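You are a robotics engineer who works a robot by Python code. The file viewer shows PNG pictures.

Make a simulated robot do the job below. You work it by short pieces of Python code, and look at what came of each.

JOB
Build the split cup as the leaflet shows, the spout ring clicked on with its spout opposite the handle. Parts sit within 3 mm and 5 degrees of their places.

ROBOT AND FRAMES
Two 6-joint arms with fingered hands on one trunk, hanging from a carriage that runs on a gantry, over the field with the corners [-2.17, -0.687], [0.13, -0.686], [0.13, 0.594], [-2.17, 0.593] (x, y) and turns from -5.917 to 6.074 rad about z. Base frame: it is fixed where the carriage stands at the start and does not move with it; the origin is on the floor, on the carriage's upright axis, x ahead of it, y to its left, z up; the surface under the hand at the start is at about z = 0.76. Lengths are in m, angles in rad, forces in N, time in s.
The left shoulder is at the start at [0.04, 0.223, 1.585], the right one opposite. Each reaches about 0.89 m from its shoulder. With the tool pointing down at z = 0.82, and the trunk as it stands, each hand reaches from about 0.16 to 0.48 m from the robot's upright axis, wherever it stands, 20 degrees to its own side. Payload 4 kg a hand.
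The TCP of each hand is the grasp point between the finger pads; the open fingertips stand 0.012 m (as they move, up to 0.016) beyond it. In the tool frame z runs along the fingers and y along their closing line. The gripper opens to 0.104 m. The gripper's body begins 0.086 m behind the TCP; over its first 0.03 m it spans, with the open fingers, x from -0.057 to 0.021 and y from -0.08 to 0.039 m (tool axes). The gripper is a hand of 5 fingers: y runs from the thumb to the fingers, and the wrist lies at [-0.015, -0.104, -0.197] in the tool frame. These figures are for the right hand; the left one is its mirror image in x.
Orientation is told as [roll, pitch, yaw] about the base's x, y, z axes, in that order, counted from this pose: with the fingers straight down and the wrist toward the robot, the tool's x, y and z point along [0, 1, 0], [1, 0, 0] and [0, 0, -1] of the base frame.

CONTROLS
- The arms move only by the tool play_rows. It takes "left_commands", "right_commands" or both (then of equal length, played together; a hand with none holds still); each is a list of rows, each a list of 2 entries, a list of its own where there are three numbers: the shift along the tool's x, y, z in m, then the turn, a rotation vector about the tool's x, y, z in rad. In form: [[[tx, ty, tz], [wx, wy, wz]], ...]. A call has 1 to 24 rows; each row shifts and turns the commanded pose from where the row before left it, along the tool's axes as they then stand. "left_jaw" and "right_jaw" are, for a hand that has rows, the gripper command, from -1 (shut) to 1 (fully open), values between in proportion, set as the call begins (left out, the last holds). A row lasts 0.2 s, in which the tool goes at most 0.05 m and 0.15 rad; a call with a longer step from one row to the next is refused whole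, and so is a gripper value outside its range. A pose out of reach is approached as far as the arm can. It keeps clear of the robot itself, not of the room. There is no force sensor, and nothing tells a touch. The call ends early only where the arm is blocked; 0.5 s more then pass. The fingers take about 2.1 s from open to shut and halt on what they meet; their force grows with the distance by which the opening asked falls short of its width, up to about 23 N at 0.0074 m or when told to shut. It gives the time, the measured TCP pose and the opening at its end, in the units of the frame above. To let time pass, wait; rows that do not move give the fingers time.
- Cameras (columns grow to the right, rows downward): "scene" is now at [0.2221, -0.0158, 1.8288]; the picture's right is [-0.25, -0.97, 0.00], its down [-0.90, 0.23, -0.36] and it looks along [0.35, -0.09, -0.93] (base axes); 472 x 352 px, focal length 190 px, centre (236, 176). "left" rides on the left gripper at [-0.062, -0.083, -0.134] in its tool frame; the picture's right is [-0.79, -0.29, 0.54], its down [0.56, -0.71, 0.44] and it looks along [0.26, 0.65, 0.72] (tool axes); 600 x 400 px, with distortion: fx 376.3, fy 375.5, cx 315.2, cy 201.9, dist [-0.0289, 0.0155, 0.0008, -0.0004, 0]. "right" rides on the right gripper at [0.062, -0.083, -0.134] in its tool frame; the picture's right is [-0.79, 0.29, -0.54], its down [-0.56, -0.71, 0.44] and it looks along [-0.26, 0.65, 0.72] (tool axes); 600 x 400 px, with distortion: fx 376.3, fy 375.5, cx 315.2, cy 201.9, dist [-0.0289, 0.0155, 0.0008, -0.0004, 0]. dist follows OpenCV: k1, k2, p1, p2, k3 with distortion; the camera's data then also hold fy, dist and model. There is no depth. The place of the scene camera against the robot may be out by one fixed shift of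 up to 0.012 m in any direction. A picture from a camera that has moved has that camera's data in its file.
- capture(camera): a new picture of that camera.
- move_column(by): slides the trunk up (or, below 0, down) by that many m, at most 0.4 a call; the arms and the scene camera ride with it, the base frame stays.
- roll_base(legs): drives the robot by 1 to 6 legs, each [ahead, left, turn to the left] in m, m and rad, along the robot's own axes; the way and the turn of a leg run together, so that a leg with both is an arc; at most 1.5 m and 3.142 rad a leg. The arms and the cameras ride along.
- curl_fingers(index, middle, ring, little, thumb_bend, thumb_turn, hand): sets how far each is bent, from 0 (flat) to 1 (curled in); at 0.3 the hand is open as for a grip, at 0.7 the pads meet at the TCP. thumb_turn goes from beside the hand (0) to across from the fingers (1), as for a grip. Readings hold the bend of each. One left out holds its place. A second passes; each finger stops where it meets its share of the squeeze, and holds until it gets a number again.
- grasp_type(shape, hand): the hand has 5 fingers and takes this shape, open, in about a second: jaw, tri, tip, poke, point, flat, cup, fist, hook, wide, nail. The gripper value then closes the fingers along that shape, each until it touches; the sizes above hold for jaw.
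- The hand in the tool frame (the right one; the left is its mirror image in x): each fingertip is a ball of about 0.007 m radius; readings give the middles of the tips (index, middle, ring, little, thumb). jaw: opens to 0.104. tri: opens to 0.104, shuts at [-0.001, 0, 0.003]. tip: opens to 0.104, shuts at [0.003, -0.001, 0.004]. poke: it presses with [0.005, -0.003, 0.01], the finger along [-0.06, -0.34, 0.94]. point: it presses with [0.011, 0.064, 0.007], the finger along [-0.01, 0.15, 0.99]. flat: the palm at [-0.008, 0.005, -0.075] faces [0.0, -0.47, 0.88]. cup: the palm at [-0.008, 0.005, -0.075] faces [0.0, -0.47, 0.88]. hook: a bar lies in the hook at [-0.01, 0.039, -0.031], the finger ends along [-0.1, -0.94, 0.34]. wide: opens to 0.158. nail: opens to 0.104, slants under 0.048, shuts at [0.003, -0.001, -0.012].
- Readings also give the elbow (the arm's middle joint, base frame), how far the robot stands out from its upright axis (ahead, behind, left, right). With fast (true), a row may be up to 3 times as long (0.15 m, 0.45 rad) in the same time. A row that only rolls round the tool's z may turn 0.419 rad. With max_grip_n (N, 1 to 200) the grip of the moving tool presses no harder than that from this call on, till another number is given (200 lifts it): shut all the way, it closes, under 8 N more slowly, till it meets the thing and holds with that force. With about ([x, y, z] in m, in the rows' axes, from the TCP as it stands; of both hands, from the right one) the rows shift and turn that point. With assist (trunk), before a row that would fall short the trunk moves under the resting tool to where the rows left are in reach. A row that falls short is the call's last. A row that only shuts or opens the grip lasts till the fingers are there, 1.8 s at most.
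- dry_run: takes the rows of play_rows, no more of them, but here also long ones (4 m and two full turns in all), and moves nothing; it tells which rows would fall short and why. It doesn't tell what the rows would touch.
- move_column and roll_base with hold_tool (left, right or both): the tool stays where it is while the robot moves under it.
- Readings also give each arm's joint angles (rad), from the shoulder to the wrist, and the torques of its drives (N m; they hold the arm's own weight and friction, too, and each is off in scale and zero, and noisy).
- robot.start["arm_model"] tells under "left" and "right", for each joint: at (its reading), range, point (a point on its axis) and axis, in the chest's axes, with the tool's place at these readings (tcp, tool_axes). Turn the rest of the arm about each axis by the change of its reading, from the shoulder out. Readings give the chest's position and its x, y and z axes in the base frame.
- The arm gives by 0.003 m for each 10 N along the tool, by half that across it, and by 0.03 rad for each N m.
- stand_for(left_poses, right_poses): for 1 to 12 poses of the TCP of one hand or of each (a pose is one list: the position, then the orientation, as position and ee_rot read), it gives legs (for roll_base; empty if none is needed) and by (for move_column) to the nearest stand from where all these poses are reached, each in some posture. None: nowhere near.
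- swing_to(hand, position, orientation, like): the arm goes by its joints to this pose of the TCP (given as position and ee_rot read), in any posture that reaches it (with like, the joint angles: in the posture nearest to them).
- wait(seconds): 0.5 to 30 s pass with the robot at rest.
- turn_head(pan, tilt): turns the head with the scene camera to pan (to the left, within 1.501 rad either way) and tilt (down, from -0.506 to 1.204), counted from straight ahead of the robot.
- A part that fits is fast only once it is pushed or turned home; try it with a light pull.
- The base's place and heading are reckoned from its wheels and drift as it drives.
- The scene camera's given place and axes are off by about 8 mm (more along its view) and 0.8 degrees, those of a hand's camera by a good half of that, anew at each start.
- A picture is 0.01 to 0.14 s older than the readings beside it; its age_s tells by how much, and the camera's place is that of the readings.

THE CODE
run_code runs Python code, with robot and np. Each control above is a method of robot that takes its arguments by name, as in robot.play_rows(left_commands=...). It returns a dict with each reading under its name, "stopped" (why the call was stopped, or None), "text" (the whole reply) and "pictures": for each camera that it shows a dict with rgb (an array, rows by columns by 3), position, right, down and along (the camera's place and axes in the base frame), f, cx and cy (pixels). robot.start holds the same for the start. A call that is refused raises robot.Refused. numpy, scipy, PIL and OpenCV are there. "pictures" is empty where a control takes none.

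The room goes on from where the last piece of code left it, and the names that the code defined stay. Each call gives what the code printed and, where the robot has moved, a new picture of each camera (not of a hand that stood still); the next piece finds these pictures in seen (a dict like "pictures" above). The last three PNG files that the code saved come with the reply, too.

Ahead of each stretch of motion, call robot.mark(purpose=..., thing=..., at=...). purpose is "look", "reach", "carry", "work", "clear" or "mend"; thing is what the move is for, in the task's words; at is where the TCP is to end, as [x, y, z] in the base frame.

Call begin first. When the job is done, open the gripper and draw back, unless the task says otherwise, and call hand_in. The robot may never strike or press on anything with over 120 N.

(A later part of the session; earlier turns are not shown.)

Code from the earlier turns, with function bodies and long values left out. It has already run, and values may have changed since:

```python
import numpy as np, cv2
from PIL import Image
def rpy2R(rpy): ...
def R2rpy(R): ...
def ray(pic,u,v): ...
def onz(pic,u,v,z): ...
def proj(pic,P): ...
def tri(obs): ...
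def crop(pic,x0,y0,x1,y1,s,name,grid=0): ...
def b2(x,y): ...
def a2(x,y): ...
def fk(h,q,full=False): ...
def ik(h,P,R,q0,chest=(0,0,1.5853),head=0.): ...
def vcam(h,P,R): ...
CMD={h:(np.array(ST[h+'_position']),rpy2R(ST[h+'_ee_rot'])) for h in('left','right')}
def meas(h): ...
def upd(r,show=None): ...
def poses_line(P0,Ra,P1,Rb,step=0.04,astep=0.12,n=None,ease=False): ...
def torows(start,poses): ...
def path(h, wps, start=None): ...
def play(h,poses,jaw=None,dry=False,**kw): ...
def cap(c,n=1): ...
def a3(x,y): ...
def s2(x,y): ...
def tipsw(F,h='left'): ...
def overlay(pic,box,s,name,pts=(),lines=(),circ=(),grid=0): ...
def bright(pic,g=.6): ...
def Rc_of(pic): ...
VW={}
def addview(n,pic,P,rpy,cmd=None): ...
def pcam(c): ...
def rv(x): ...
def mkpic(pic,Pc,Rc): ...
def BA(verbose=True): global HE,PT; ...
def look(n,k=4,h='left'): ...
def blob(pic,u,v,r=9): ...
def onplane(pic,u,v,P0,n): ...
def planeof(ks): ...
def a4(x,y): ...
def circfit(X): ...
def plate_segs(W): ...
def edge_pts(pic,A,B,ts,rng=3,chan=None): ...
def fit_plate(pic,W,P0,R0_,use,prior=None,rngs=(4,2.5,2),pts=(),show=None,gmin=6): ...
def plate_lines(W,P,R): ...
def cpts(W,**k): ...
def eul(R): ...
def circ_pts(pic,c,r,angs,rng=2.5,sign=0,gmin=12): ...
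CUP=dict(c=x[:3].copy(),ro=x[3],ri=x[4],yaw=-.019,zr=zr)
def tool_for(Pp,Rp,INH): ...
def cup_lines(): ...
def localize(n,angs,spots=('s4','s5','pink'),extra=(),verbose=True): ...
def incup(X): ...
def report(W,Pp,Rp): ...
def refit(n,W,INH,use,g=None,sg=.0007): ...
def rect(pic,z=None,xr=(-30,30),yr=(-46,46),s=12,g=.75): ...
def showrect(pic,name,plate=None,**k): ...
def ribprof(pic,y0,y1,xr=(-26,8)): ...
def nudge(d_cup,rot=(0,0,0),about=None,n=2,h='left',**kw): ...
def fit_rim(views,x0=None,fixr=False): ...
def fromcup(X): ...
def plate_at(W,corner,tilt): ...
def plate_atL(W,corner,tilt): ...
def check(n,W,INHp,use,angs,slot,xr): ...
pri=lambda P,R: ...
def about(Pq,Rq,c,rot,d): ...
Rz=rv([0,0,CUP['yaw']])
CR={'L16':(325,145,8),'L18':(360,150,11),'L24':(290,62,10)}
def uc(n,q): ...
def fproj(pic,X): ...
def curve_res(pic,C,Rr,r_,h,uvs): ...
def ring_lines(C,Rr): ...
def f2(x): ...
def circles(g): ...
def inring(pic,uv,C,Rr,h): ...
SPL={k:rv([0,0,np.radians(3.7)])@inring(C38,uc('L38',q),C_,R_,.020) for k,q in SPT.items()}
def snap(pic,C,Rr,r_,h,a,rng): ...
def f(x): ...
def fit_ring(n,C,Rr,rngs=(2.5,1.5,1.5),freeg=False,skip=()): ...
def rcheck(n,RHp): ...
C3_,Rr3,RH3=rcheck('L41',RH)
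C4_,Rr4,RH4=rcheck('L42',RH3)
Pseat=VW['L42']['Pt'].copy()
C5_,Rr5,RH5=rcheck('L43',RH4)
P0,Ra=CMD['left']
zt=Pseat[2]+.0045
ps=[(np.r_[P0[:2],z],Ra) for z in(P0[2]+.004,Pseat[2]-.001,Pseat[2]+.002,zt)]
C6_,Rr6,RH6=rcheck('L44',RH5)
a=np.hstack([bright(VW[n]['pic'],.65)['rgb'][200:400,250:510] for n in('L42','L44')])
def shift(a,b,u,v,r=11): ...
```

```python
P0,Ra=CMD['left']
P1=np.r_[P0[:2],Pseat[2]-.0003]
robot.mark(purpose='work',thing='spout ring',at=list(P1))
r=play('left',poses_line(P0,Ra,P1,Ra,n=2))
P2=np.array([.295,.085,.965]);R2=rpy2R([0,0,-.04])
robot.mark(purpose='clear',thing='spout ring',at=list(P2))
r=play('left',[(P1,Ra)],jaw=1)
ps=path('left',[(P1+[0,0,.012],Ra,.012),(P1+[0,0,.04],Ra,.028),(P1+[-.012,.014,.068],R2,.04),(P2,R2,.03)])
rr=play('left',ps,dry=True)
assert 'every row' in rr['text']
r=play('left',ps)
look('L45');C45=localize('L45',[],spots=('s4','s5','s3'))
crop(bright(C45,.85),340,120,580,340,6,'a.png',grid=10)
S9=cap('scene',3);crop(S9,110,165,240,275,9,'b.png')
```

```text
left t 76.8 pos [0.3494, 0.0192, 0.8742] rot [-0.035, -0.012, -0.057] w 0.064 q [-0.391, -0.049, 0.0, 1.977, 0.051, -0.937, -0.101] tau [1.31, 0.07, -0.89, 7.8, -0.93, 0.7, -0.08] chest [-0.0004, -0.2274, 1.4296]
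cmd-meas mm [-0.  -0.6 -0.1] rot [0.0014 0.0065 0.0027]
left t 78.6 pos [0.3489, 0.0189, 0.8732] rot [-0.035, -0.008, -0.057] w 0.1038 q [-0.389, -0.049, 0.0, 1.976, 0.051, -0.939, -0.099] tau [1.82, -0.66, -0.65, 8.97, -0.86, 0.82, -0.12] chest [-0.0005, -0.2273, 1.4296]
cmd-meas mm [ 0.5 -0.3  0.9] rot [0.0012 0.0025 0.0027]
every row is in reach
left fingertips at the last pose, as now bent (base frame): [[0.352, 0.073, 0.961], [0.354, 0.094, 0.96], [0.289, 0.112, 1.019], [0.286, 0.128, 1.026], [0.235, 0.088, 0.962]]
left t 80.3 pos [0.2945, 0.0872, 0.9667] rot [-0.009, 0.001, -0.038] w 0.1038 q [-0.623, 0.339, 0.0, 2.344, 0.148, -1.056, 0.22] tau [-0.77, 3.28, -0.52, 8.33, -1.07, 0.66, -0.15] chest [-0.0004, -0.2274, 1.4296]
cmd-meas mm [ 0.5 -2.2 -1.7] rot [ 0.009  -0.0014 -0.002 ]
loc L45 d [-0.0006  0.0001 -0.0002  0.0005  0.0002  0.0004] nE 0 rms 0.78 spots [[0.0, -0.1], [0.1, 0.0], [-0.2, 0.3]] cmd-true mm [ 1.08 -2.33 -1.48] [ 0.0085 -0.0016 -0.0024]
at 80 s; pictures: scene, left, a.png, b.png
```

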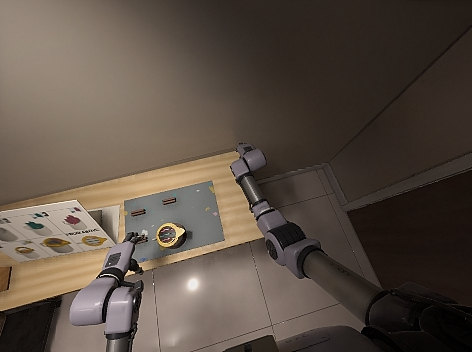

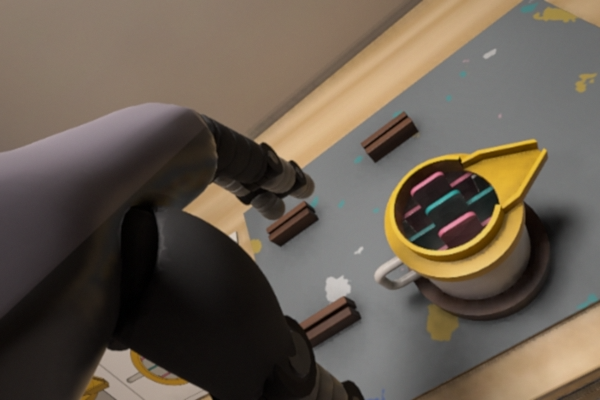

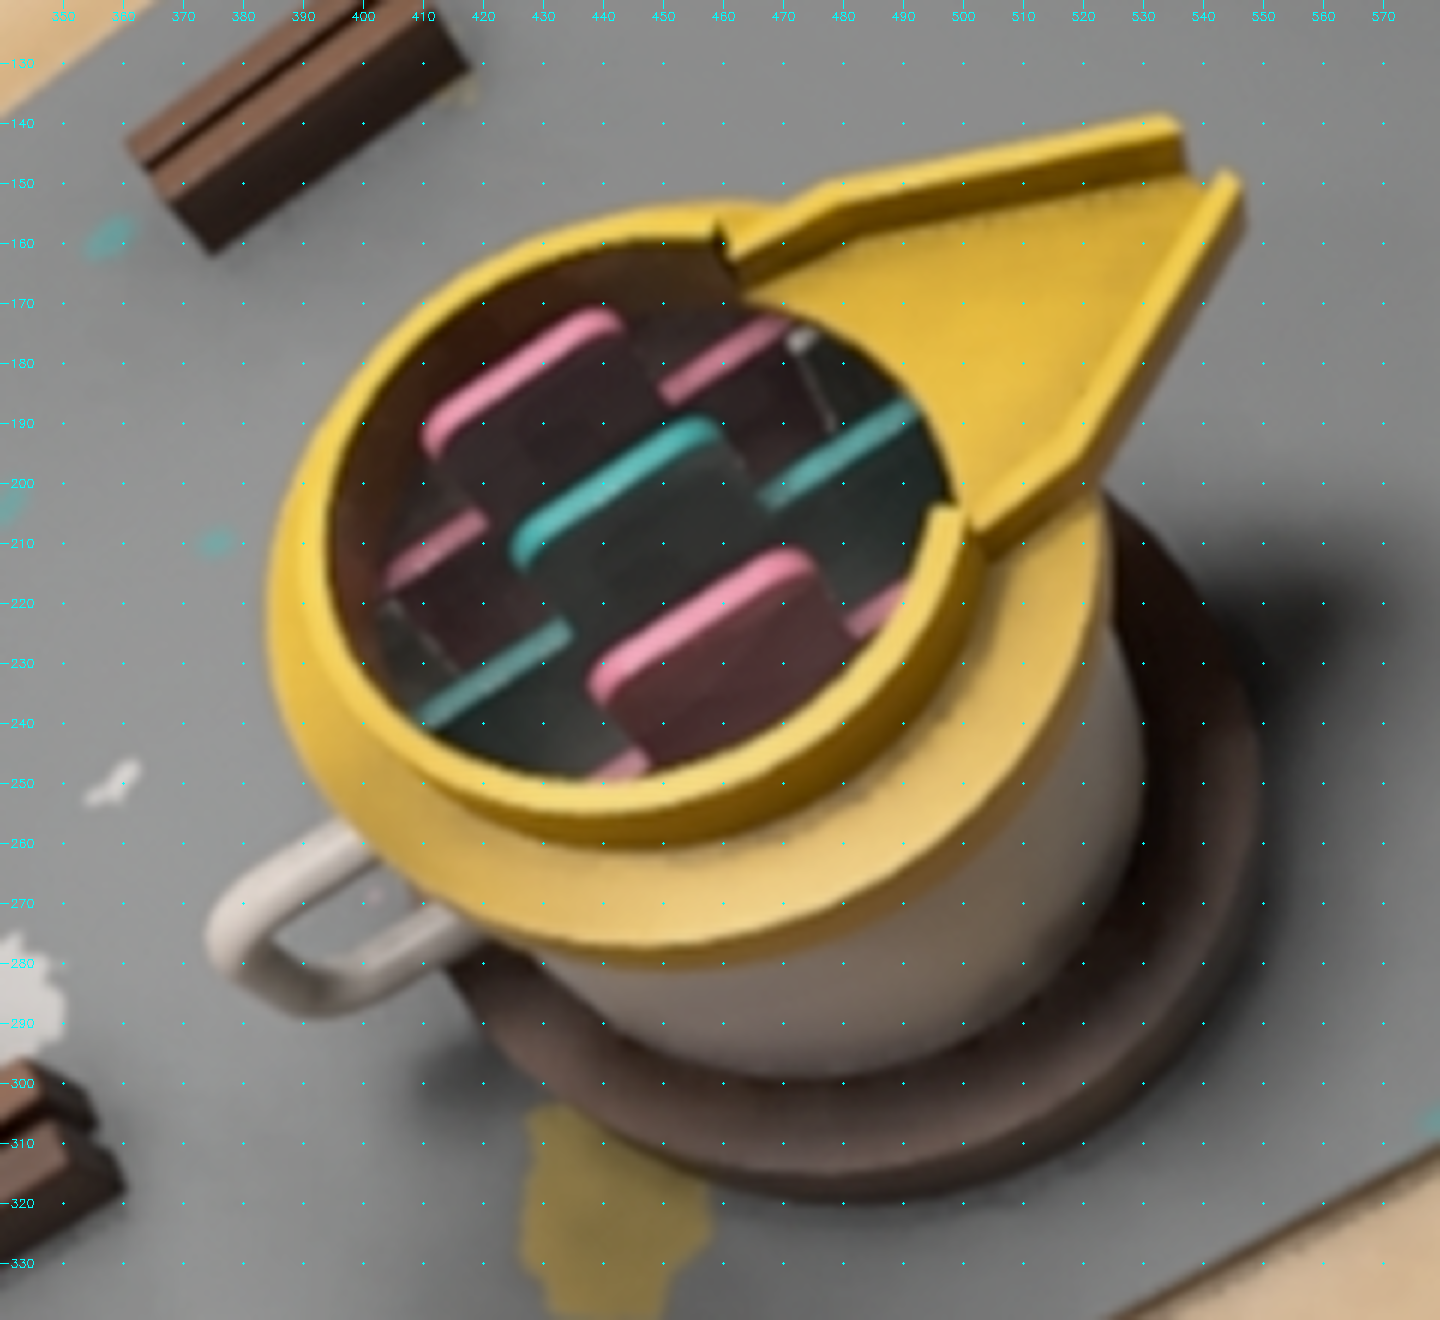

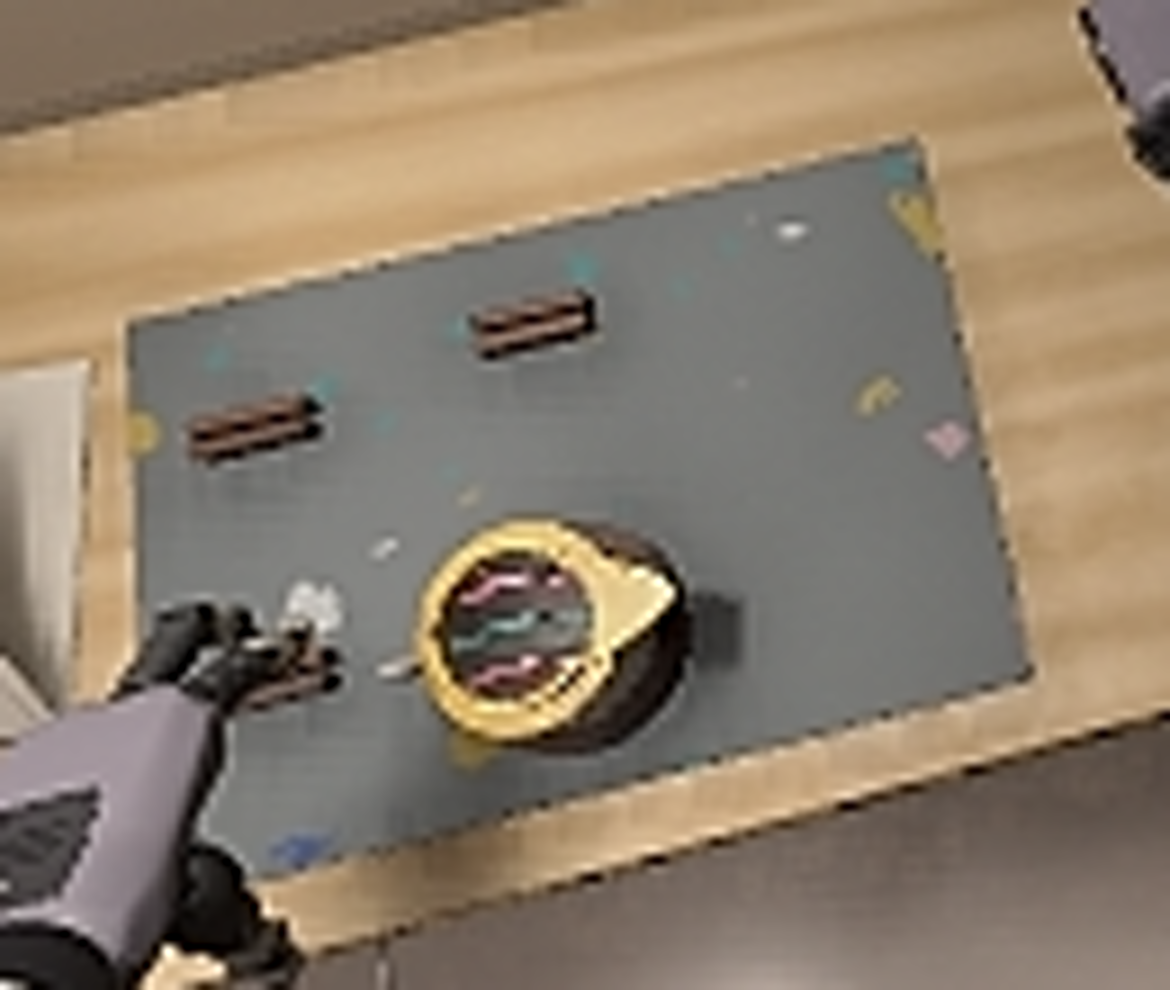

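```python
CR['L45']=(340,120,6)
C7_,Rr7=fit_ring('L45',CUP['c']+[0,0,-.009],Rz,rngs=(2.5,1.5,1.5))
def dirz(a,b,z): 
    A,B=onz(C45,*uc('L45',a),z),onz(C45,*uc('L45',b),z);d=B-A;return round(float(np.degrees(np.arctan2(d[1],d[0]))),1),A,B
print('spout',np.degrees(np.arctan2(-Rr7[1,1],-Rr7[0,1])))
print('teal',dirz((425,720),(910,410),.856))
print('handle upper bar',dirz((338,820),(248,875),.843),dirz((372,857),(285,912),.843),'lower',dirz((440,903),(350,960),.81))
n_=Rr7[:,0]
for nm,q,x0 in(('far tab',(510,365),.0191),('teal tab',(605,475),0),('near tab',(690,612),-.0191)):
    print(nm,(Rr7.T@(onplane(C45,*uc('L45',q),C7_+n_*x0,n_)-C7_)*1e3).round(1))
overlay(bright(C45,.85),(350,120,570,320),6,'a.png',lines=ring_lines(C7_,Rr7)[:2]+ring_lines(C7_,Rr7)[3:5]+[np.array([C7_+Rr7@[0,.04,h],C7_+Rr7@[0,.08,h]]) for h in(-.008,)],pts=[C7_+Rr7@q for q in SPL.values()])
```

```text
ring L45 77 16 rms 0.44 in cup mm [-0.52 -0.3  -9.56] eul [-0.0084 -0.0172 -0.011 ] 
spout -92.13015212214809
teal (-91.5, array([0.3496, 0.0522, 0.856 ]), array([ 0.3479, -0.0129,  0.856 ]))
handle upper bar (87.6, array([0.3519, 0.0695, 0.843 ]), array([0.3525, 0.0831, 0.843 ])) (88.9, array([0.3451, 0.0682, 0.843 ]), array([0.3453, 0.0812, 0.843 ])) lower (89.4, array([0.3507, 0.0686, 0.81  ]), array([0.3509, 0.0834, 0.81  ]))
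far tab [19.1  0.1 30.1]
teal tab [ 0.  -1.4 30.3]
near tab [-19.1  -0.3  30. ]
at 80 s; pictures: a.png
```

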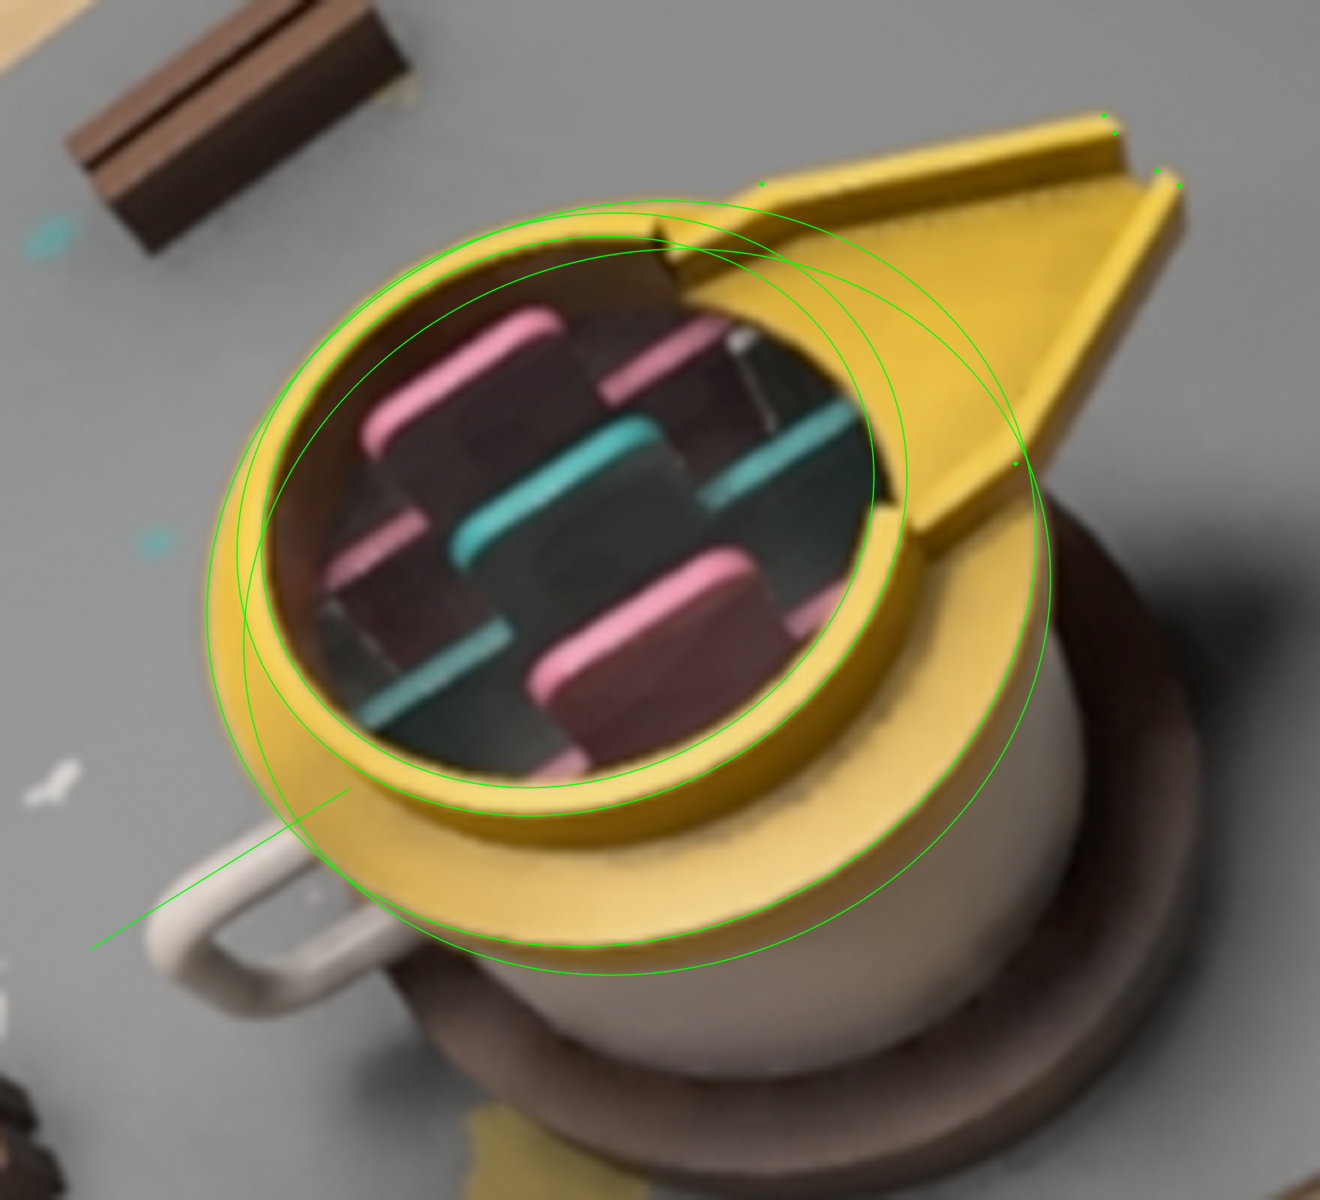

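Request:
hand_in()

```text
Handed in.
```

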